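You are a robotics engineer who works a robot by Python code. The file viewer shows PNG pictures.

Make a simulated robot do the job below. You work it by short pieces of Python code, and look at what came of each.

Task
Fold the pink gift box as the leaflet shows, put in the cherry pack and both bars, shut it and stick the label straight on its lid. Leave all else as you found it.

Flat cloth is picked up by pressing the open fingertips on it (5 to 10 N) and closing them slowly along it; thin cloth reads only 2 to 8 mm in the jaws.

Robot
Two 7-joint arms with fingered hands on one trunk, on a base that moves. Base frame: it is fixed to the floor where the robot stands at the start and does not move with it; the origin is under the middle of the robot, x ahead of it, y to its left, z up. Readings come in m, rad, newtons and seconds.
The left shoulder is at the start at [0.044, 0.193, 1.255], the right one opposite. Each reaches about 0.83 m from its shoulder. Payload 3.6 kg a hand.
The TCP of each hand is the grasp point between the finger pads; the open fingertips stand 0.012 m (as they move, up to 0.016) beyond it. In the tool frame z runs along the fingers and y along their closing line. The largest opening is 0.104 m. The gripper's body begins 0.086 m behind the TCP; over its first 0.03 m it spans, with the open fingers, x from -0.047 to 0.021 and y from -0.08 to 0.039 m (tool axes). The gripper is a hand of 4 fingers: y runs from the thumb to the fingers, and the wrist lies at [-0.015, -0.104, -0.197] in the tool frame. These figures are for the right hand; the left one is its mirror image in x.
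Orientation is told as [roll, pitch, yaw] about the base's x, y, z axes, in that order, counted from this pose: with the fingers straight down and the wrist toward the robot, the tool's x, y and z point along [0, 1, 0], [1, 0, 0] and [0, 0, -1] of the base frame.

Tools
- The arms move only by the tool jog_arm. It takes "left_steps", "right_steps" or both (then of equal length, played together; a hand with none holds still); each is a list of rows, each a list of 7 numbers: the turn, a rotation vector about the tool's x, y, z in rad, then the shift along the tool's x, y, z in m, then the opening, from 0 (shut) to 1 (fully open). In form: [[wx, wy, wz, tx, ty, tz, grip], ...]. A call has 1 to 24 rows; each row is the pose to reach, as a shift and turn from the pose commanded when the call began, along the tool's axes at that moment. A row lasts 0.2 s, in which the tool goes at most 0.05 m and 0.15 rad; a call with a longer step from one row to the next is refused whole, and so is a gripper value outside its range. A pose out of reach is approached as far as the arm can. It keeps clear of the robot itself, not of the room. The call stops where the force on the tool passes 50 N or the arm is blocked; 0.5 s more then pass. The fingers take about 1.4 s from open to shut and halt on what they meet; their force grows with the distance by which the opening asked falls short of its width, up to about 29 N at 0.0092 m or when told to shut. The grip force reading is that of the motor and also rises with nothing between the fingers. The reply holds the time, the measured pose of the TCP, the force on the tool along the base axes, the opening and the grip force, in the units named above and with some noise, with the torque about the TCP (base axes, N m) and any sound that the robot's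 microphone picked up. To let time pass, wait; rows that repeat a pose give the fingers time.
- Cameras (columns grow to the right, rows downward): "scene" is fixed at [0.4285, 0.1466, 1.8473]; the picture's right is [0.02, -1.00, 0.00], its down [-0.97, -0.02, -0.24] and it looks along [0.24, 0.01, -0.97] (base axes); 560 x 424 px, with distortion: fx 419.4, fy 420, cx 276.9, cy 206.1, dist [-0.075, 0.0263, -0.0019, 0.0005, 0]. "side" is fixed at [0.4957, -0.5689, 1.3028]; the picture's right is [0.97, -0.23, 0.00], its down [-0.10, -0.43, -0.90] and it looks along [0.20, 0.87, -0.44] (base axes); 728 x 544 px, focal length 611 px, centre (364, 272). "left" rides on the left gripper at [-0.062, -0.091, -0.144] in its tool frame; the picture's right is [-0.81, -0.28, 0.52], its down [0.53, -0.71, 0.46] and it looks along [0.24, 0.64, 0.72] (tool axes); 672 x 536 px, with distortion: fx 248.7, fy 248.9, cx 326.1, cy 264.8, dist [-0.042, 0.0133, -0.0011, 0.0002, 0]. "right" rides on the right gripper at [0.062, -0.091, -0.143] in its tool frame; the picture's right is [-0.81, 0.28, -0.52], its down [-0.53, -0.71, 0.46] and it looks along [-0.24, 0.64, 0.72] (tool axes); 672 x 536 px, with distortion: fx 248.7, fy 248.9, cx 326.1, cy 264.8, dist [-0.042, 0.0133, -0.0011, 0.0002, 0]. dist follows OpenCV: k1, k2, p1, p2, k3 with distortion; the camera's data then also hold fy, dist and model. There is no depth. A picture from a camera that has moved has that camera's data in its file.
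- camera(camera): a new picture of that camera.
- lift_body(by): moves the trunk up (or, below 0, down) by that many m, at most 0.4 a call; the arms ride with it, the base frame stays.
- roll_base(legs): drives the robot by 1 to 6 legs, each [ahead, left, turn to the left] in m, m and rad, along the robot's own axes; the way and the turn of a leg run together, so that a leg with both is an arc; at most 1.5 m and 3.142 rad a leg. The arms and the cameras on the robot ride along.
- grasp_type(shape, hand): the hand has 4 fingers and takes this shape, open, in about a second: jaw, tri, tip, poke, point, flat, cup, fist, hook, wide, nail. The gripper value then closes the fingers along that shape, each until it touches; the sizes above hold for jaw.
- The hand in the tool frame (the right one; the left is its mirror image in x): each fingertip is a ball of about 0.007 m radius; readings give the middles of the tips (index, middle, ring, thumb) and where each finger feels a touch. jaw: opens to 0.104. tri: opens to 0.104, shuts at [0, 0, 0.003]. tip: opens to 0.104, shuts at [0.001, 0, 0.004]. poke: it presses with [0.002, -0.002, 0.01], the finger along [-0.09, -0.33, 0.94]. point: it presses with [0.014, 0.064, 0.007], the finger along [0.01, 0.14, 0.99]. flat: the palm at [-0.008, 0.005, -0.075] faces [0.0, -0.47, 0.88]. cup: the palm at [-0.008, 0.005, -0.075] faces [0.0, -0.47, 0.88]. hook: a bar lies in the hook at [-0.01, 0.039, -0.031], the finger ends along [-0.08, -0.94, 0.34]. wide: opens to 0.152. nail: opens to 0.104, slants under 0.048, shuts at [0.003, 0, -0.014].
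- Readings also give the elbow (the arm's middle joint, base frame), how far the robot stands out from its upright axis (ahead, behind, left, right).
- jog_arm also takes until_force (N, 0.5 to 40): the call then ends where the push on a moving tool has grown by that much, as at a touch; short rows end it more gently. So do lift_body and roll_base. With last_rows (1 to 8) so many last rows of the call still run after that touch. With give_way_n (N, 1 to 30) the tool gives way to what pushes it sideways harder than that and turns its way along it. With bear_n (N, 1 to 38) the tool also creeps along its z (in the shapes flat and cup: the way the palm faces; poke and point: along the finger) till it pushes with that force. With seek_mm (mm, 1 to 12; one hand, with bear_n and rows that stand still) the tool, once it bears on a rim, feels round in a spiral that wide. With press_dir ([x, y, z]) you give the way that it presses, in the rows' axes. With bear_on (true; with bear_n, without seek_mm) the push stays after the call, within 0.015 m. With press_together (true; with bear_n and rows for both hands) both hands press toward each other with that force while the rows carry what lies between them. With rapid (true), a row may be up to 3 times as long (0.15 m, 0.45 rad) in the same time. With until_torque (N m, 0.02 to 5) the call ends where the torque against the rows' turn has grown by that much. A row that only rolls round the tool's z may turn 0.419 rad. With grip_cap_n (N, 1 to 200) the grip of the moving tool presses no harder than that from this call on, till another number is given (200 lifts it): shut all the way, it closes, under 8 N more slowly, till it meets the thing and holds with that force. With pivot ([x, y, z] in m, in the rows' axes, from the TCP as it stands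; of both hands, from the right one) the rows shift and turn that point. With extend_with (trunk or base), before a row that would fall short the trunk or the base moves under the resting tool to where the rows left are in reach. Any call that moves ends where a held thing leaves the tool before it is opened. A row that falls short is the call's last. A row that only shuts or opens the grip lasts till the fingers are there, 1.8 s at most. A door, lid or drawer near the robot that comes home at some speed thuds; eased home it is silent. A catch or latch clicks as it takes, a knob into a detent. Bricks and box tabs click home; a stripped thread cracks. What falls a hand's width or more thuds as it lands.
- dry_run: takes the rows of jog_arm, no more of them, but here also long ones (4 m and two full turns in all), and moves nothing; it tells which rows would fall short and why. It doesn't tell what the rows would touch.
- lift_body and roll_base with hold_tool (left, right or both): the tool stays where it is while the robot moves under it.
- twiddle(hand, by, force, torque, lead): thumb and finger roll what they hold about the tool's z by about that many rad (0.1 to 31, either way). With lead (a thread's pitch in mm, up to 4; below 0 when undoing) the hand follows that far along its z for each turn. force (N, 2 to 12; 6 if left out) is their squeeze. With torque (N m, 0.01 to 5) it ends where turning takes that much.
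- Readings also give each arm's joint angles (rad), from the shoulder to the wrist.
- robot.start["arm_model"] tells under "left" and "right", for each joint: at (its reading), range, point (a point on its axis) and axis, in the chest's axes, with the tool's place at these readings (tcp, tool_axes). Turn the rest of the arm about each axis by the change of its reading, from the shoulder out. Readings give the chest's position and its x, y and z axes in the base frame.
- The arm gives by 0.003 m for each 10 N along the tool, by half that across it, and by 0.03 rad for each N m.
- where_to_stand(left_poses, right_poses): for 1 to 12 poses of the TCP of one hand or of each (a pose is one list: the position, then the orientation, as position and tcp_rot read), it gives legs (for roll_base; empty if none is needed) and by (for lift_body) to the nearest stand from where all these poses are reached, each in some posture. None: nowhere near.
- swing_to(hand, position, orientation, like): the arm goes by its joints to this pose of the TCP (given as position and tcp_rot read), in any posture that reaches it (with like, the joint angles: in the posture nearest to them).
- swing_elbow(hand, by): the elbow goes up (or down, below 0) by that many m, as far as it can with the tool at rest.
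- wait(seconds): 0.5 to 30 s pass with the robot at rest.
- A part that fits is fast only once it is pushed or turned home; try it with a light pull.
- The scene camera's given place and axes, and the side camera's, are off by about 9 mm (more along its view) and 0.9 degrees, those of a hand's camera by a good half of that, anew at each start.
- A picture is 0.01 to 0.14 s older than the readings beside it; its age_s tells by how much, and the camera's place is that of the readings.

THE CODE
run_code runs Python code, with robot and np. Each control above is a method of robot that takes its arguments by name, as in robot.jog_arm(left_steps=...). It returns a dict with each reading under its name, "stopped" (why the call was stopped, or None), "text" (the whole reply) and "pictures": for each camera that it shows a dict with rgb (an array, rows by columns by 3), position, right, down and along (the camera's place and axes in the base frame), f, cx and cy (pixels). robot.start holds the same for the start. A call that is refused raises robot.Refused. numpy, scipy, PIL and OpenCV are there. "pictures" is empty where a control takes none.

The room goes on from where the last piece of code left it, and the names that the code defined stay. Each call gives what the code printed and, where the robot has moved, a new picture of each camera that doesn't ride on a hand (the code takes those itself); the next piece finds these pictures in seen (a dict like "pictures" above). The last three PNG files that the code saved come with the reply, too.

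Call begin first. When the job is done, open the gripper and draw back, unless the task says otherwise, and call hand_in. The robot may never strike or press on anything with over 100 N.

Request:
begin()

```text
The code runs in /workdir/runs/start0.
t: 0.0
left_position: [0.3598, 0.2997, 1.0358]
left_tcp_rot: [0.0, -0.002, 0.001]
left_contact_force: [0.7, 0.0, -0.3]
left_torque: [-0.02, 0.02, -0.02]
left_grip_width: 0.1039
left_grip_force: 0.1
left_shape: jaw
left_fingertips: [[-0.0059, 0.0581, 0.0031], [0.0104, 0.0587, 0.0037], [0.0276, 0.0601, -0.0006], [-0.0008, -0.0585, 0.0022]]
left_joint angles: [0.241, 0.918, 0.326, 2.505, 0.89, -1.669, 0.553]
left_elbow: [0.0575, 0.4456, 1.0717]
right_position: [0.4451, -0.0545, 1.0901]
right_tcp_rot: [0.001, 0.0, 0.0]
right_contact_force: [0.6, 0.3, -0.4]
right_torque: [0.0, 0.0, 0.01]
right_grip_width: 0.1036
right_grip_force: 0.1
right_shape: jaw
right_fingertips: [[0.0057, 0.0575, 0.0036], [-0.012, 0.0594, 0.0041], [-0.0285, 0.059, 0.0007], [0.0002, -0.0593, 0.0014]]
right_joint angles: [1.525, 0.538, -1.047, 2.211, 0.796, -1.923, 1.292]
right_elbow: [0.3114, -0.331, 1.166]
trunk travel left (down, up): [-0.48, 0.056]
robot x, y, heading: [0.0011, -0.003, 0.001]
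stands out: [0.52, 0.26, 0.525, 0.402]
chest position: [0.0253, -0.0, 1.2606]
chest axes: [[0.9461, 0.0, -0.3239], [0.0, 1.0, 0.0], [0.3239, 0.0, 0.9461]]
at 0 s; pictures: scene, side
```

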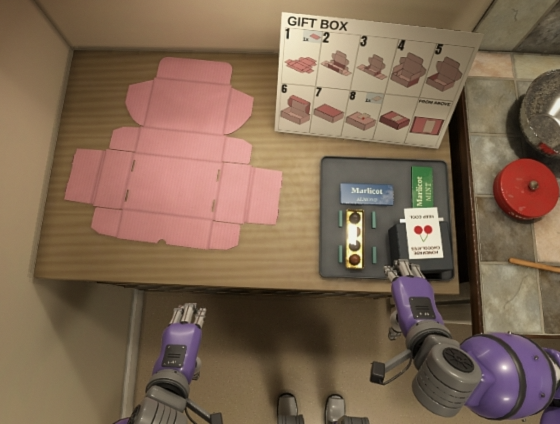

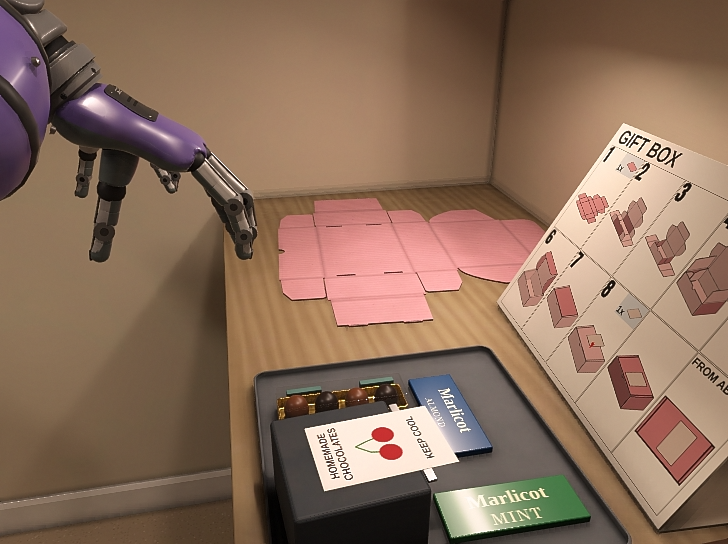

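```python
from PIL import Image
import cv2, json
print(robot.start.keys())
print({k:v for k,v in robot.start.items() if k not in('pictures','text')}['arm_model'])
P={}
for c in ['scene','side','left','right']:
    r=robot.camera(camera=c); p=r['pictures'][c]; P[c]=p
    print(c,{k:v for k,v in p.items() if k!='rgb'})
def save(img,name,scale=1,box=None):
    im=Image.fromarray(img)
    if box: im=im.crop(box)
    im=im.resize((int(im.width*scale),int(im.height*scale)),Image.LANCZOS); im.save(name)
save(P['scene']['rgb'],'a.png',5,(265,5,490,155))
save(P['side']['rgb'],'b.png',3,(480,110,728,544))
save(np.hstack([P['left']['rgb'],P['right']['rgb']]),'c.png',1)
```

```text
dict_keys(['stopped', 'text', 't', 'left_position', 'left_tcp_rot', 'left_contact_force', 'left_torque', 'left_grip_width', 'left_grip_force', 'left_shape', 'left_fingertips', 'left_joint angles', 'left_elbow', 'right_position', 'right_tcp_rot', 'right_contact_force', 'right_torque', 'right_grip_width', 'right_grip_force', 'right_shape', 'right_fingertips', 'right_joint angles', 'right_elbow', 'trunk travel left (down, up)', 'robot x, y, heading', 'stands out', 'chest position', 'chest axes', 'pictures', 'arm_model'])
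{'left': {'at': [0.24068, 0.91804, 0.32655, 2.5042, 0.89029, -1.66784, 0.55292], 'range': [[-1.15192, 2.96706], [-0.40143, 2.56563], [-2.56563, 2.56563], [0.03491, 2.51327], [-2.86234, 2.86234], [-2.00713, 2.00713], [-3.00197, 3.00197]], 'point': [[0.02, 0.1246, 0.0], [0.02, 0.1926, 0.0], [0.0335, 0.267, -0.0552], [0.0902, 0.4462, -0.1702], [0.1493, 0.4164, -0.0997], [0.2266, 0.314, 0.0482], [0.2721, 0.314, 0.0174]], 'axis': [[0.0, -1.0, 0.0], [0.9712, 0.0, 0.2383], [-0.1448, -0.7944, 0.5898], [0.4909, -0.5752, -0.6543], [-0.395, 0.5225, -0.7557], [-0.2948, -0.8511, -0.4344], [-0.8277, 0.0003, 0.5612]], 'slides': [False, False, False, False, False, False, False], 'tcp': [0.3892, 0.299, -0.1046], 'tool_axes': [[0.0001, 1.0, -0.0003], [0.9463, 0.0, 0.3233], [0.3233, -0.0003, -0.9463]]}, 'right': {'at': [1.52489, 0.53704, -1.0465, 2.2122, 0.79587, -1.92335, 1.29137], 'range': [[-1.15192, 2.96706], [-0.40143, 2.56563], [-2.56563, 2.56563], [0.03491, 2.51327], [-2.86234, 2.86234], [-2.00713, 2.00713], [-3.00197, 3.00197]], 'point': [[0.02, -0.1246, 0.0], [0.02, -0.1926, 0.0], [0.1003, -0.2405, -0.0037], [0.3014, -0.3306, 0.0017], [0.3166, -0.2464, 0.0467], [0.289, -0.0697, 0.1266], [0.3346, -0.0697, 0.0958]], 'axis': [[0.0, -1.0, 0.0], [-0.0459, 0.0, -0.9989], [0.8583, -0.5116, -0.0395], [-0.2161, -0.4301, 0.8765], [-0.1406, 0.9021, 0.408], [0.5391, -0.2759, 0.7958], [0.8279, -0.0001, -0.5609]], 'slides': [False, False, False, False, False, False, False], 'tcp': [0.4517, -0.0547, -0.0262], 'tool_axes': [[0.0001, 1.0, 0.0001], [0.9462, -0.0002, 0.3236], [0.3236, 0.0001, -0.9462]]}}
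scene {'position': array([0.4285, 0.1466, 1.8473]), 'right': array([ 0.0225, -0.9997,  0.    ]), 'down': array([-0.9698, -0.0218, -0.2429]), 'along': array([ 0.2428,  0.0055, -0.9701]), 'f': 419.4, 'cx': 276.9, 'cy': 206.1, 'fy': 420.0, 'dist': array([-0.075 ,  0.0263, -0.0019,  0.0005,  0.    ]), 'model': 'radial', 'age_s': 0.048}
side {'position': array([ 0.4957, -0.5689,  1.3028]), 'right': array([ 0.9744, -0.225 ,  0.    ]), 'down': array([-0.0994, -0.4304, -0.8971]), 'along': array([ 0.2019,  0.8741, -0.4417]), 'f': 610.9, 'cx': 364.0, 'cy': 272.0, 'age_s': 0.032}
left {'position': array([0.2666, 0.236 , 1.1808]), 'right': array([-0.2751, -0.8097, -0.5184]), 'down': array([-0.7128,  0.5336, -0.4552]), 'along': array([ 0.6451,  0.2443, -0.7239]), 'f': 248.7, 'cx': 326.1, 'cy': 264.8, 'fy': 248.9, 'dist': array([-0.042 ,  0.0133, -0.0011,  0.0002,  0.    ]), 'model': 'radial', 'age_s': 0.032}
right {'position': array([0.3521, 0.0082, 1.234 ]), 'right': array([ 0.2756, -0.8107,  0.5166]), 'down': array([-0.7132, -0.5327, -0.4556]), 'along': array([ 0.6445, -0.2429, -0.725 ]), 'f': 248.7, 'cx': 326.1, 'cy': 264.8, 'fy': 248.9, 'dist': array([-0.042 ,  0.0133, -0.0011,  0.0002,  0.    ]), 'model': 'radial', 'age_s': 0.024}
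at 0 s; pictures: a.png, b.png, c.png
```

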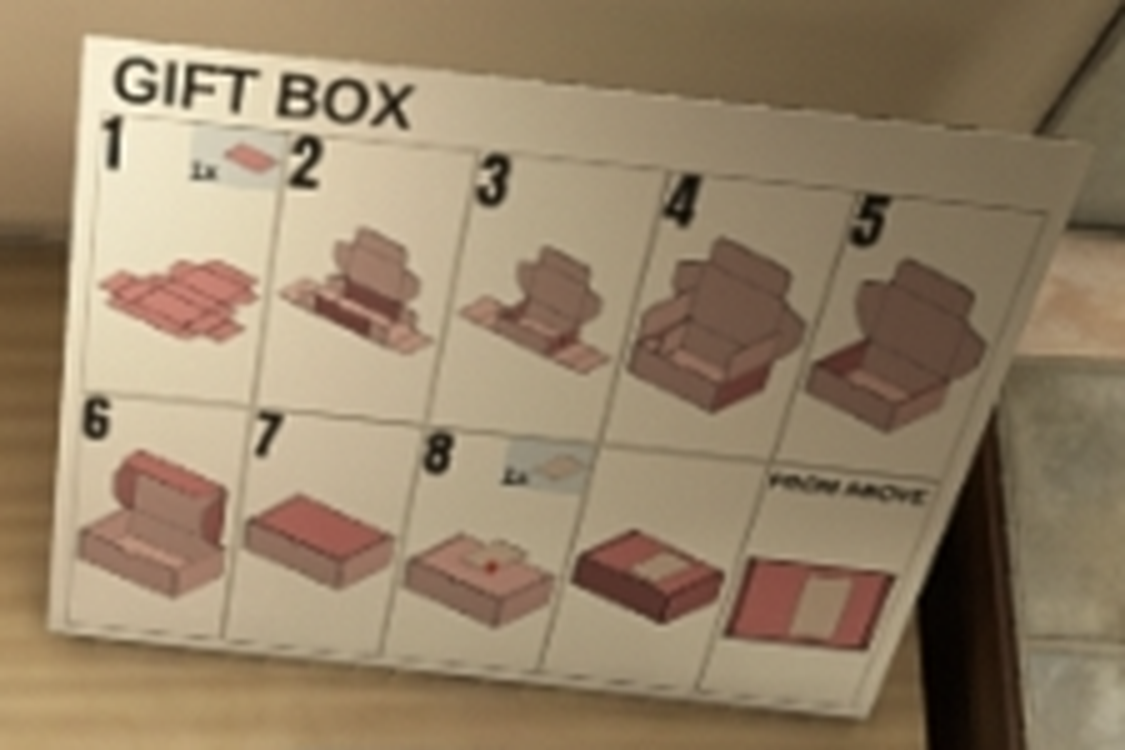

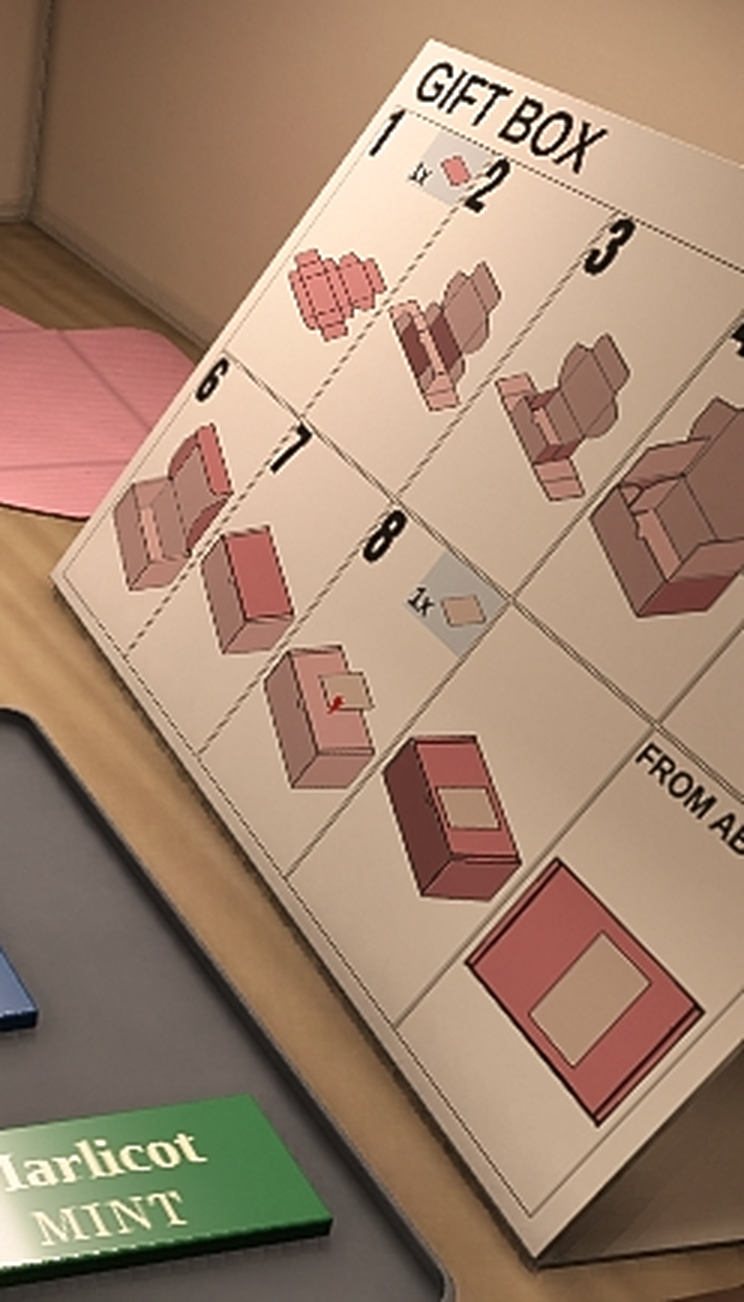

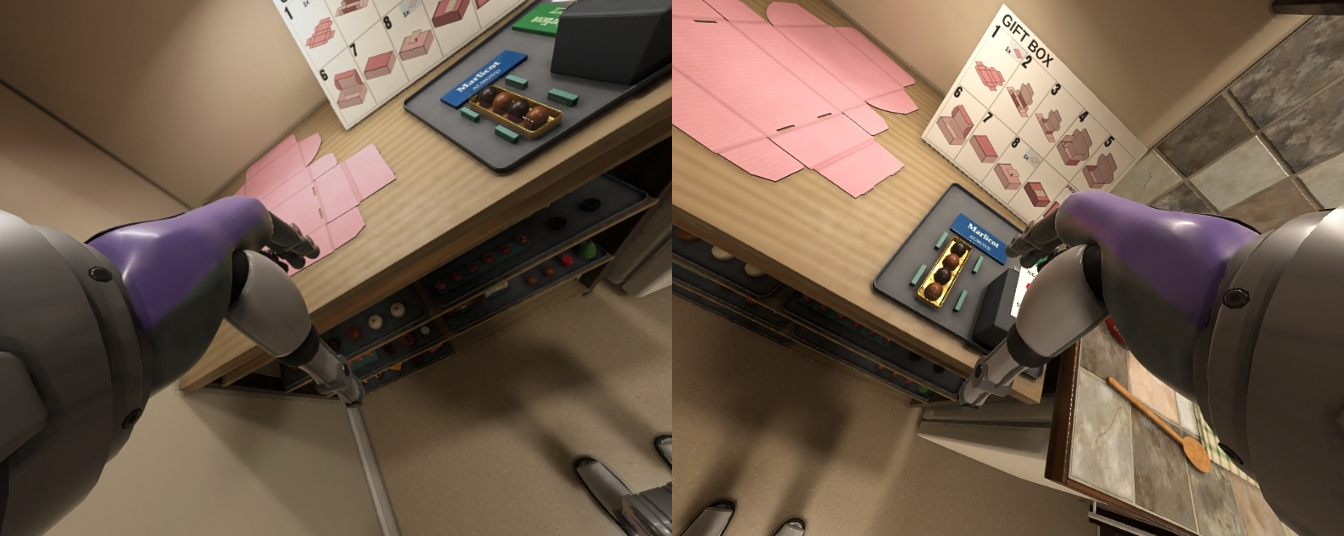

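```python
import time
from scipy.spatial.transform import Rotation as Rot
def Kd(p):
    K=np.array([[p['f'],0,p['cx']],[0,p.get('fy',p['f']),p['cy']],[0,0,1.]]); d=np.array(p.get('dist',np.zeros(5)),float)
    return K,d
def Rc(p): return np.array([p['right'],p['down'],p['along']])
def ray(p,uv):
    K,d=Kd(p); n=cv2.undistortPoints(np.array(uv,float).reshape(1,1,2),K,d).ravel()
    v=Rc(p).T@np.array([n[0],n[1],1]); return v/np.linalg.norm(v)
def onz(p,uv,z):
    v=ray(p,uv); o=np.array(p['position']); return o+v*(z-o[2])/v[2]
def proj(p,X):
    X=np.array(X,float).reshape(-1,3); K,d=Kd(p); Y=(X-p['position'])@Rc(p).T
    uv,_=cv2.projectPoints(Y,np.zeros(3),np.zeros(3),K,d); return uv.reshape(-1,2)
def tri(obs):
    A=np.zeros((3,3));b=np.zeros(3)
    for p,uv in obs:
        v=ray(p,uv); M=np.eye(3)-np.outer(v,v); A+=M; b+=M@p['position']
    X=np.linalg.solve(A,b)
    return X,[float(np.linalg.norm(np.cross(X-p['position'],ray(p,uv)))) for p,uv in obs]
save(P['scene']['rgb'],'a.png',5,(55,45,295,260))
save(P['side']['rgb'],'b.png',4,(260,180,560,340))
save(P['scene']['rgb'],'c.png',6,(310,145,470,295))
```

```text
at 0 s; pictures: a.png, b.png, c.png
```

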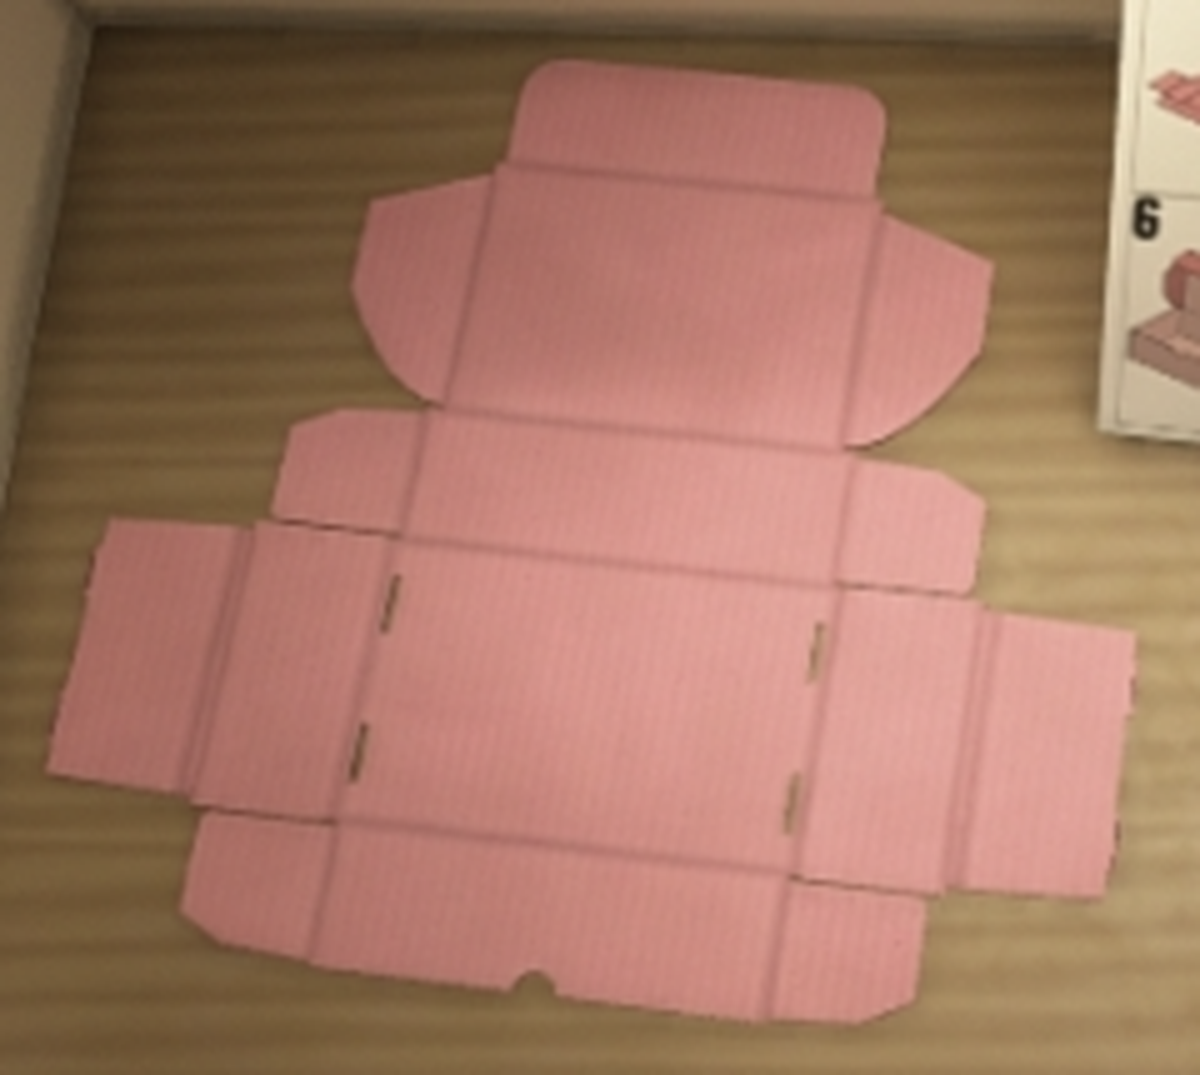

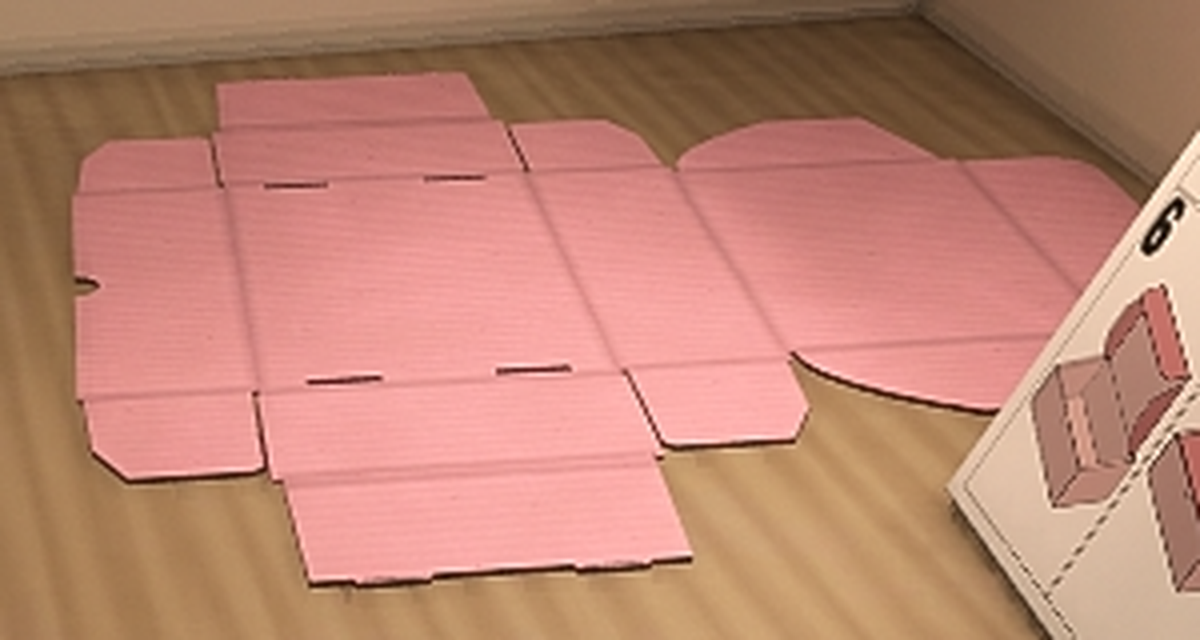

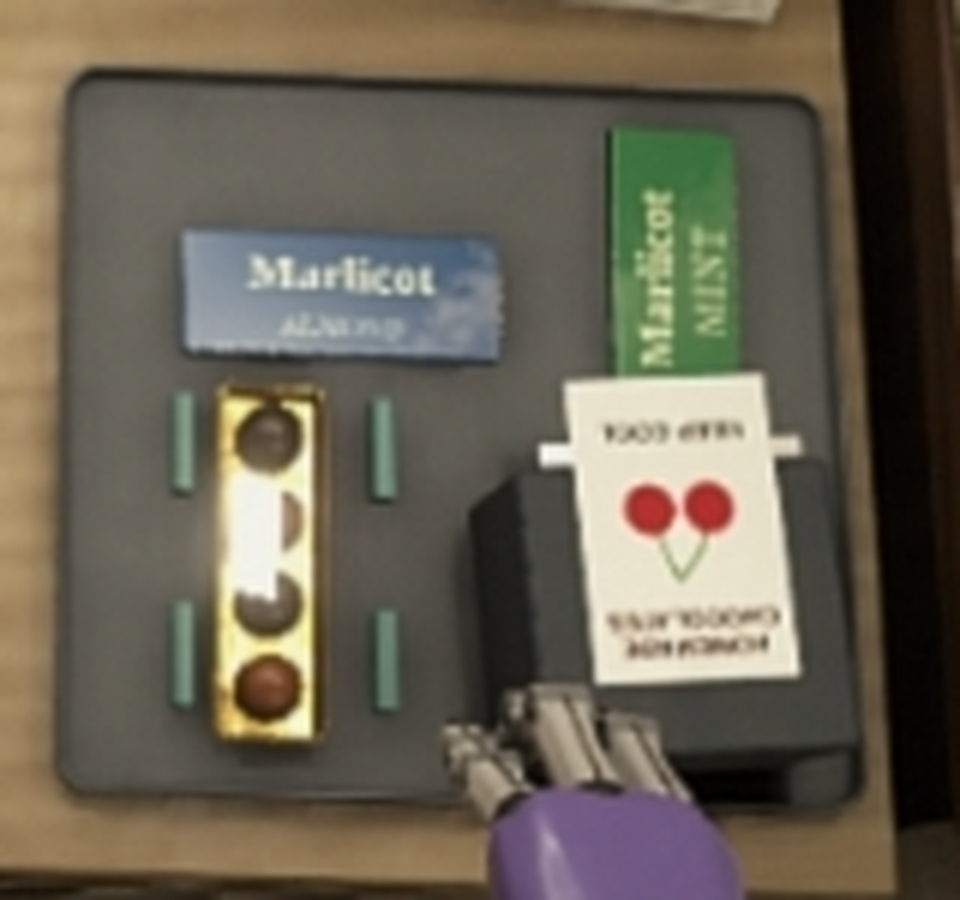

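```python
np.set_printoptions(precision=4,suppress=True,linewidth=160)
def un(uv,s,o): return (o[0]+(uv[0]+.5)/s-.5,o[1]+(uv[1]+.5)/s-.5)
sc=lambda uv:un(uv,5,(55,45)); sd=lambda uv:un(uv,4,(260,180))
pairs={'BL':((400,538),(528,172)),'BR':((835,583),(622,370)),'FL':((337,820),(224,186)),'FR':((793,875),(258,392)),
'slotLB':((391,604),(455,178)),'slotLF':((358,753),(296,186)),'slotRB':((818,652),(534,370)),'slotRF':((793,803),(344,380)),
'RendB':((1137,632),(692,556)),'RendF':((1104,898),(309,580)),'LendB':((110,518),(466,72)),'LendF':((48,772),(216,85)),'notch':((534,970),(99,285))}
for k,(a,b) in pairs.items():
    print(k,*tri([(P['scene'],sc(a)),(P['side'],sd(b))]))
save(P['right']['rgb'],'a.png',4,(0,0,270,220))
save(P['left']['rgb'],'b.png',4,(220,0,672,290))
save(P['side']['rgb'],'c.png',3,(240,330,640,544))
```

```text
BL [0.8054 0.5165 0.8577] [0.0029841572148285992, 0.0029841572148284123]
BR [0.7849 0.2935 0.858 ] [0.0034662050725224615, 0.0034662050725226307]
FL [0.657  0.5321 0.8576] [0.003914884135443869, 0.003914884135443735]
FR [0.6351 0.3053 0.8589] [0.0036811534598633865, 0.0036811534598634333]
slotLB [0.7692 0.5172 0.8577] [0.0037822324652754223, 0.0037822324652756405]
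slotLF [0.6914 0.5255 0.8571] [0.003867720292186303, 0.0038677202921862984]
slotRB [0.7487 0.2998 0.8589] [0.0031264365341938244, 0.0031264365341940087]
slotRF [0.6708 0.3074 0.8593] [0.003560273727500026, 0.003560273727500179]
RendB [0.763 0.142 0.859] [0.002669901247195086, 0.00266990124719507]
RendF [0.6273 0.155  0.8599] [0.0034206300309115247, 0.0034206300309114874]
LendB [0.813  0.6696 0.8572] [0.003919641848238493, 0.003919641848238559]
LendF [0.6773 0.6826 0.8561] [0.00492208305156007, 0.004922083051560212]
notch [0.585  0.4276 0.8578] [0.004361516835144151, 0.004361516835144172]
at 0 s; pictures: a.png, b.png, c.png
```

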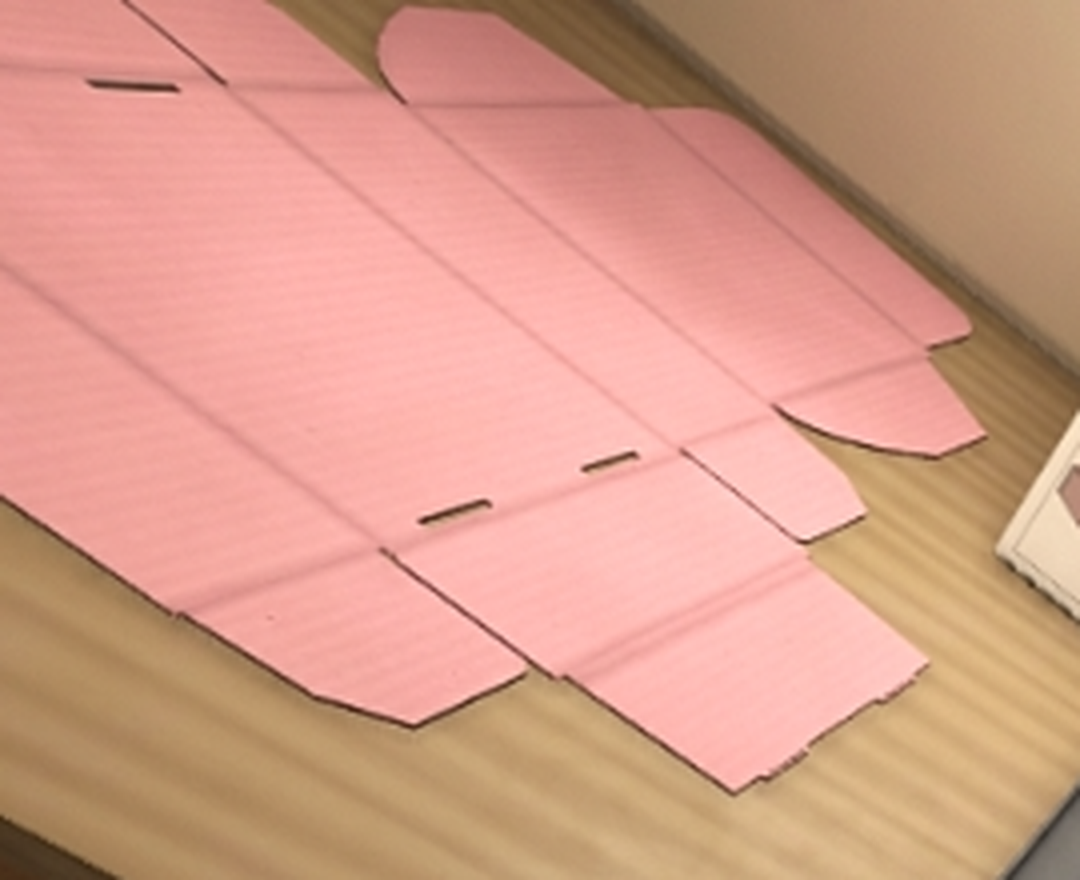

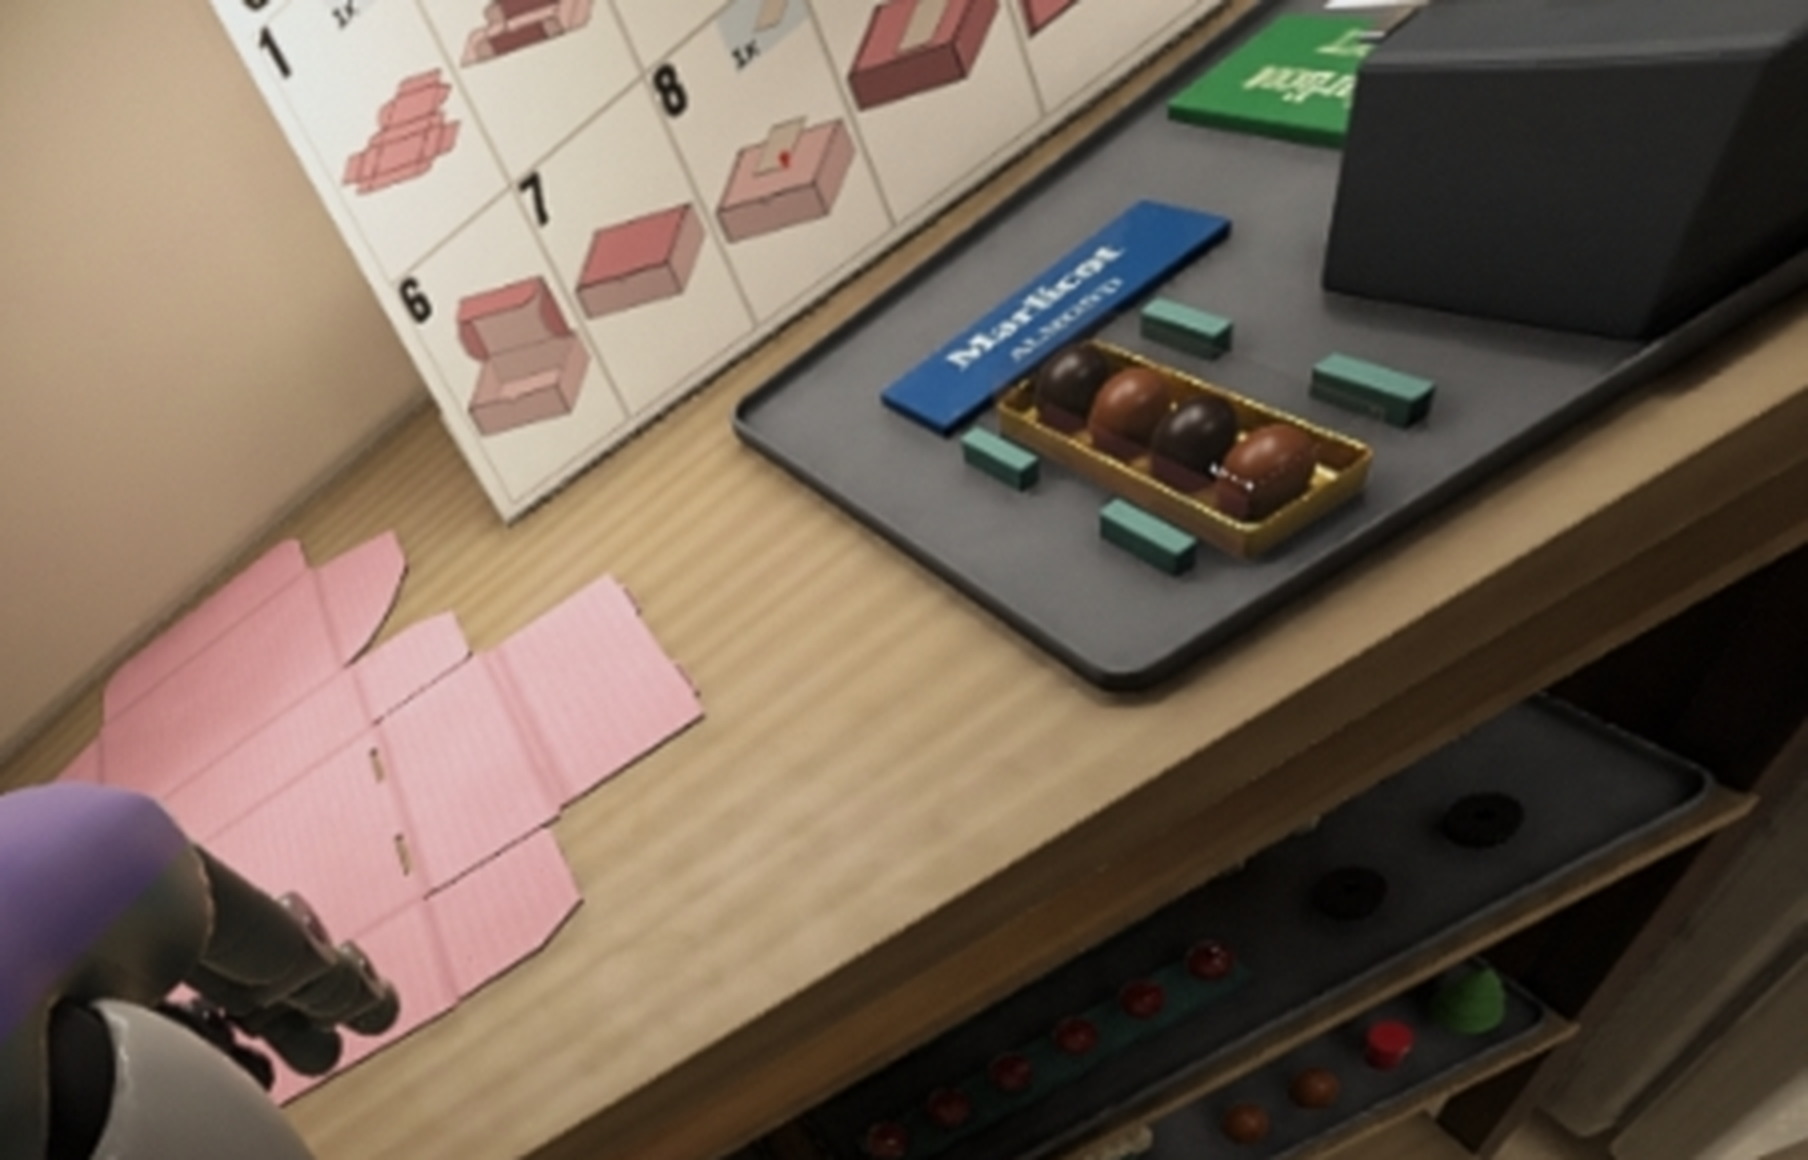

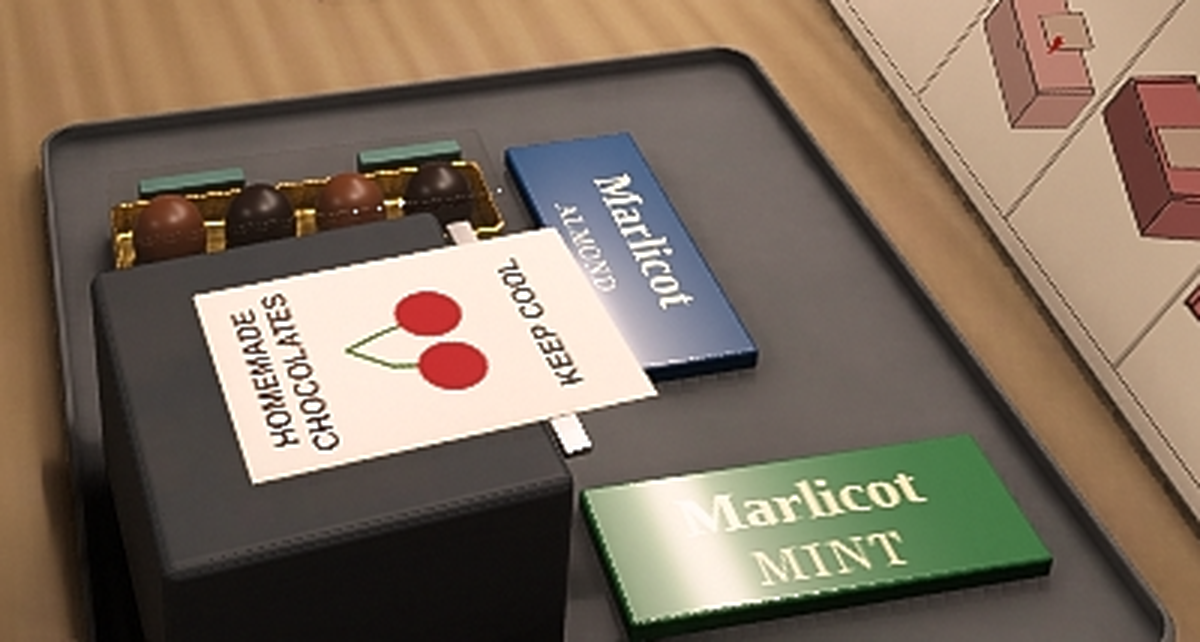

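```python
def rect(p,O,ex,ey,w,h,res=0.0005):
    xs=np.arange(0,w,res); ys=np.arange(0,h,res)
    X=np.array(O)[None,None]+xs[None,:,None]*np.array(ex)+ys[:,None,None]*np.array(ey)
    Y=(X-p['position'])@Rc(p).T; K,d=Kd(p)
    x=Y[...,0]/Y[...,2]; y=Y[...,1]/Y[...,2]; r2=x*x+y*y; f=1+d[0]*r2+d[1]*r2*r2+d[4]*r2**3
    xd=x*f+2*d[2]*x*y+d[3]*(r2+2*x*x); yd=y*f+d[2]*(r2+2*y*y)+2*d[3]*x*y
    u=(K[0,0]*xd+K[0,2]).astype(np.float32); v=(K[1,1]*yd+K[1,2]).astype(np.float32)
    u[Y[...,2]<0.01]=-10
    return cv2.remap(p['rgb'],u,v,cv2.INTER_CUBIC)
def avg(c,n=6):
    ps=[robot.camera(camera=c)['pictures'][c] for i in range(n)]
    p=dict(ps[0]); p['rgb']=np.mean([q['rgb'] for q in ps],0).round().astype(np.uint8)
    return p
S0=avg('scene'); D0=avg('side'); R0p=avg('right'); L0p=avg('left')
lf=lambda uv:un(uv,5,(265,5)); ls=lambda uv:un(uv,3,(480,110))
TL=tri([(S0,lf((85,35))),(D0,ls((431,39)))]); BL_=tri([(S0,lf((49,629))),(D0,ls((52,578)))]); BR_=tri([(S0,lf((866,716))),(D0,ls((535,1256)))])
print(TL,BL_,BR_)
ex=BR_[0]-BL_[0]; w=np.linalg.norm(ex); ex/=w; ey=BL_[0]-TL[0]; h=np.linalg.norm(ey); ey/=h
print(w,h,ex@ey)
save(rect(D0,TL[0]-0.01*ex-0.01*ey,ex,ey,w+.02,h+.02,0.0003),'a.png')
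save(rect(S0,TL[0]-0.01*ex-0.01*ey,ex,ey,w+.02,h+.02,0.0003),'b.png')
im=rect(S0,[1.2,0.8,0.858],[0,-1,0],[-1,0,0],1.2,0.8,0.001)
for i in range(0,1200,100): cv2.line(im,(i,0),(i,800),(0,0,255),1); cv2.putText(im,'%.1f'%(0.8-i/1000),(i+2,12),0,.45,(255,255,255))
for i in range(0,800,100): cv2.line(im,(0,i),(1200,i),(0,0,255),1); cv2.putText(im,'%.1f'%(1.2-i/1000),(2,i-2),0,.45,(255,255,255))
save(im,'c.png')
```

```text
(array([1.018 , 0.1508, 1.1223]), [0.0012268222164045339, 0.0012268222164043443]) (array([0.871 , 0.1635, 0.8604]), [0.002443942969770999, 0.0024439429697705978]) (array([ 0.8361, -0.2527,  0.8609]), [0.0005036858775053247, 0.000503685877505257])
0.41773556432856407 0.3006411563250793 -0.0023718820461273733
at 0 s; pictures: a.png, b.png, c.png
```

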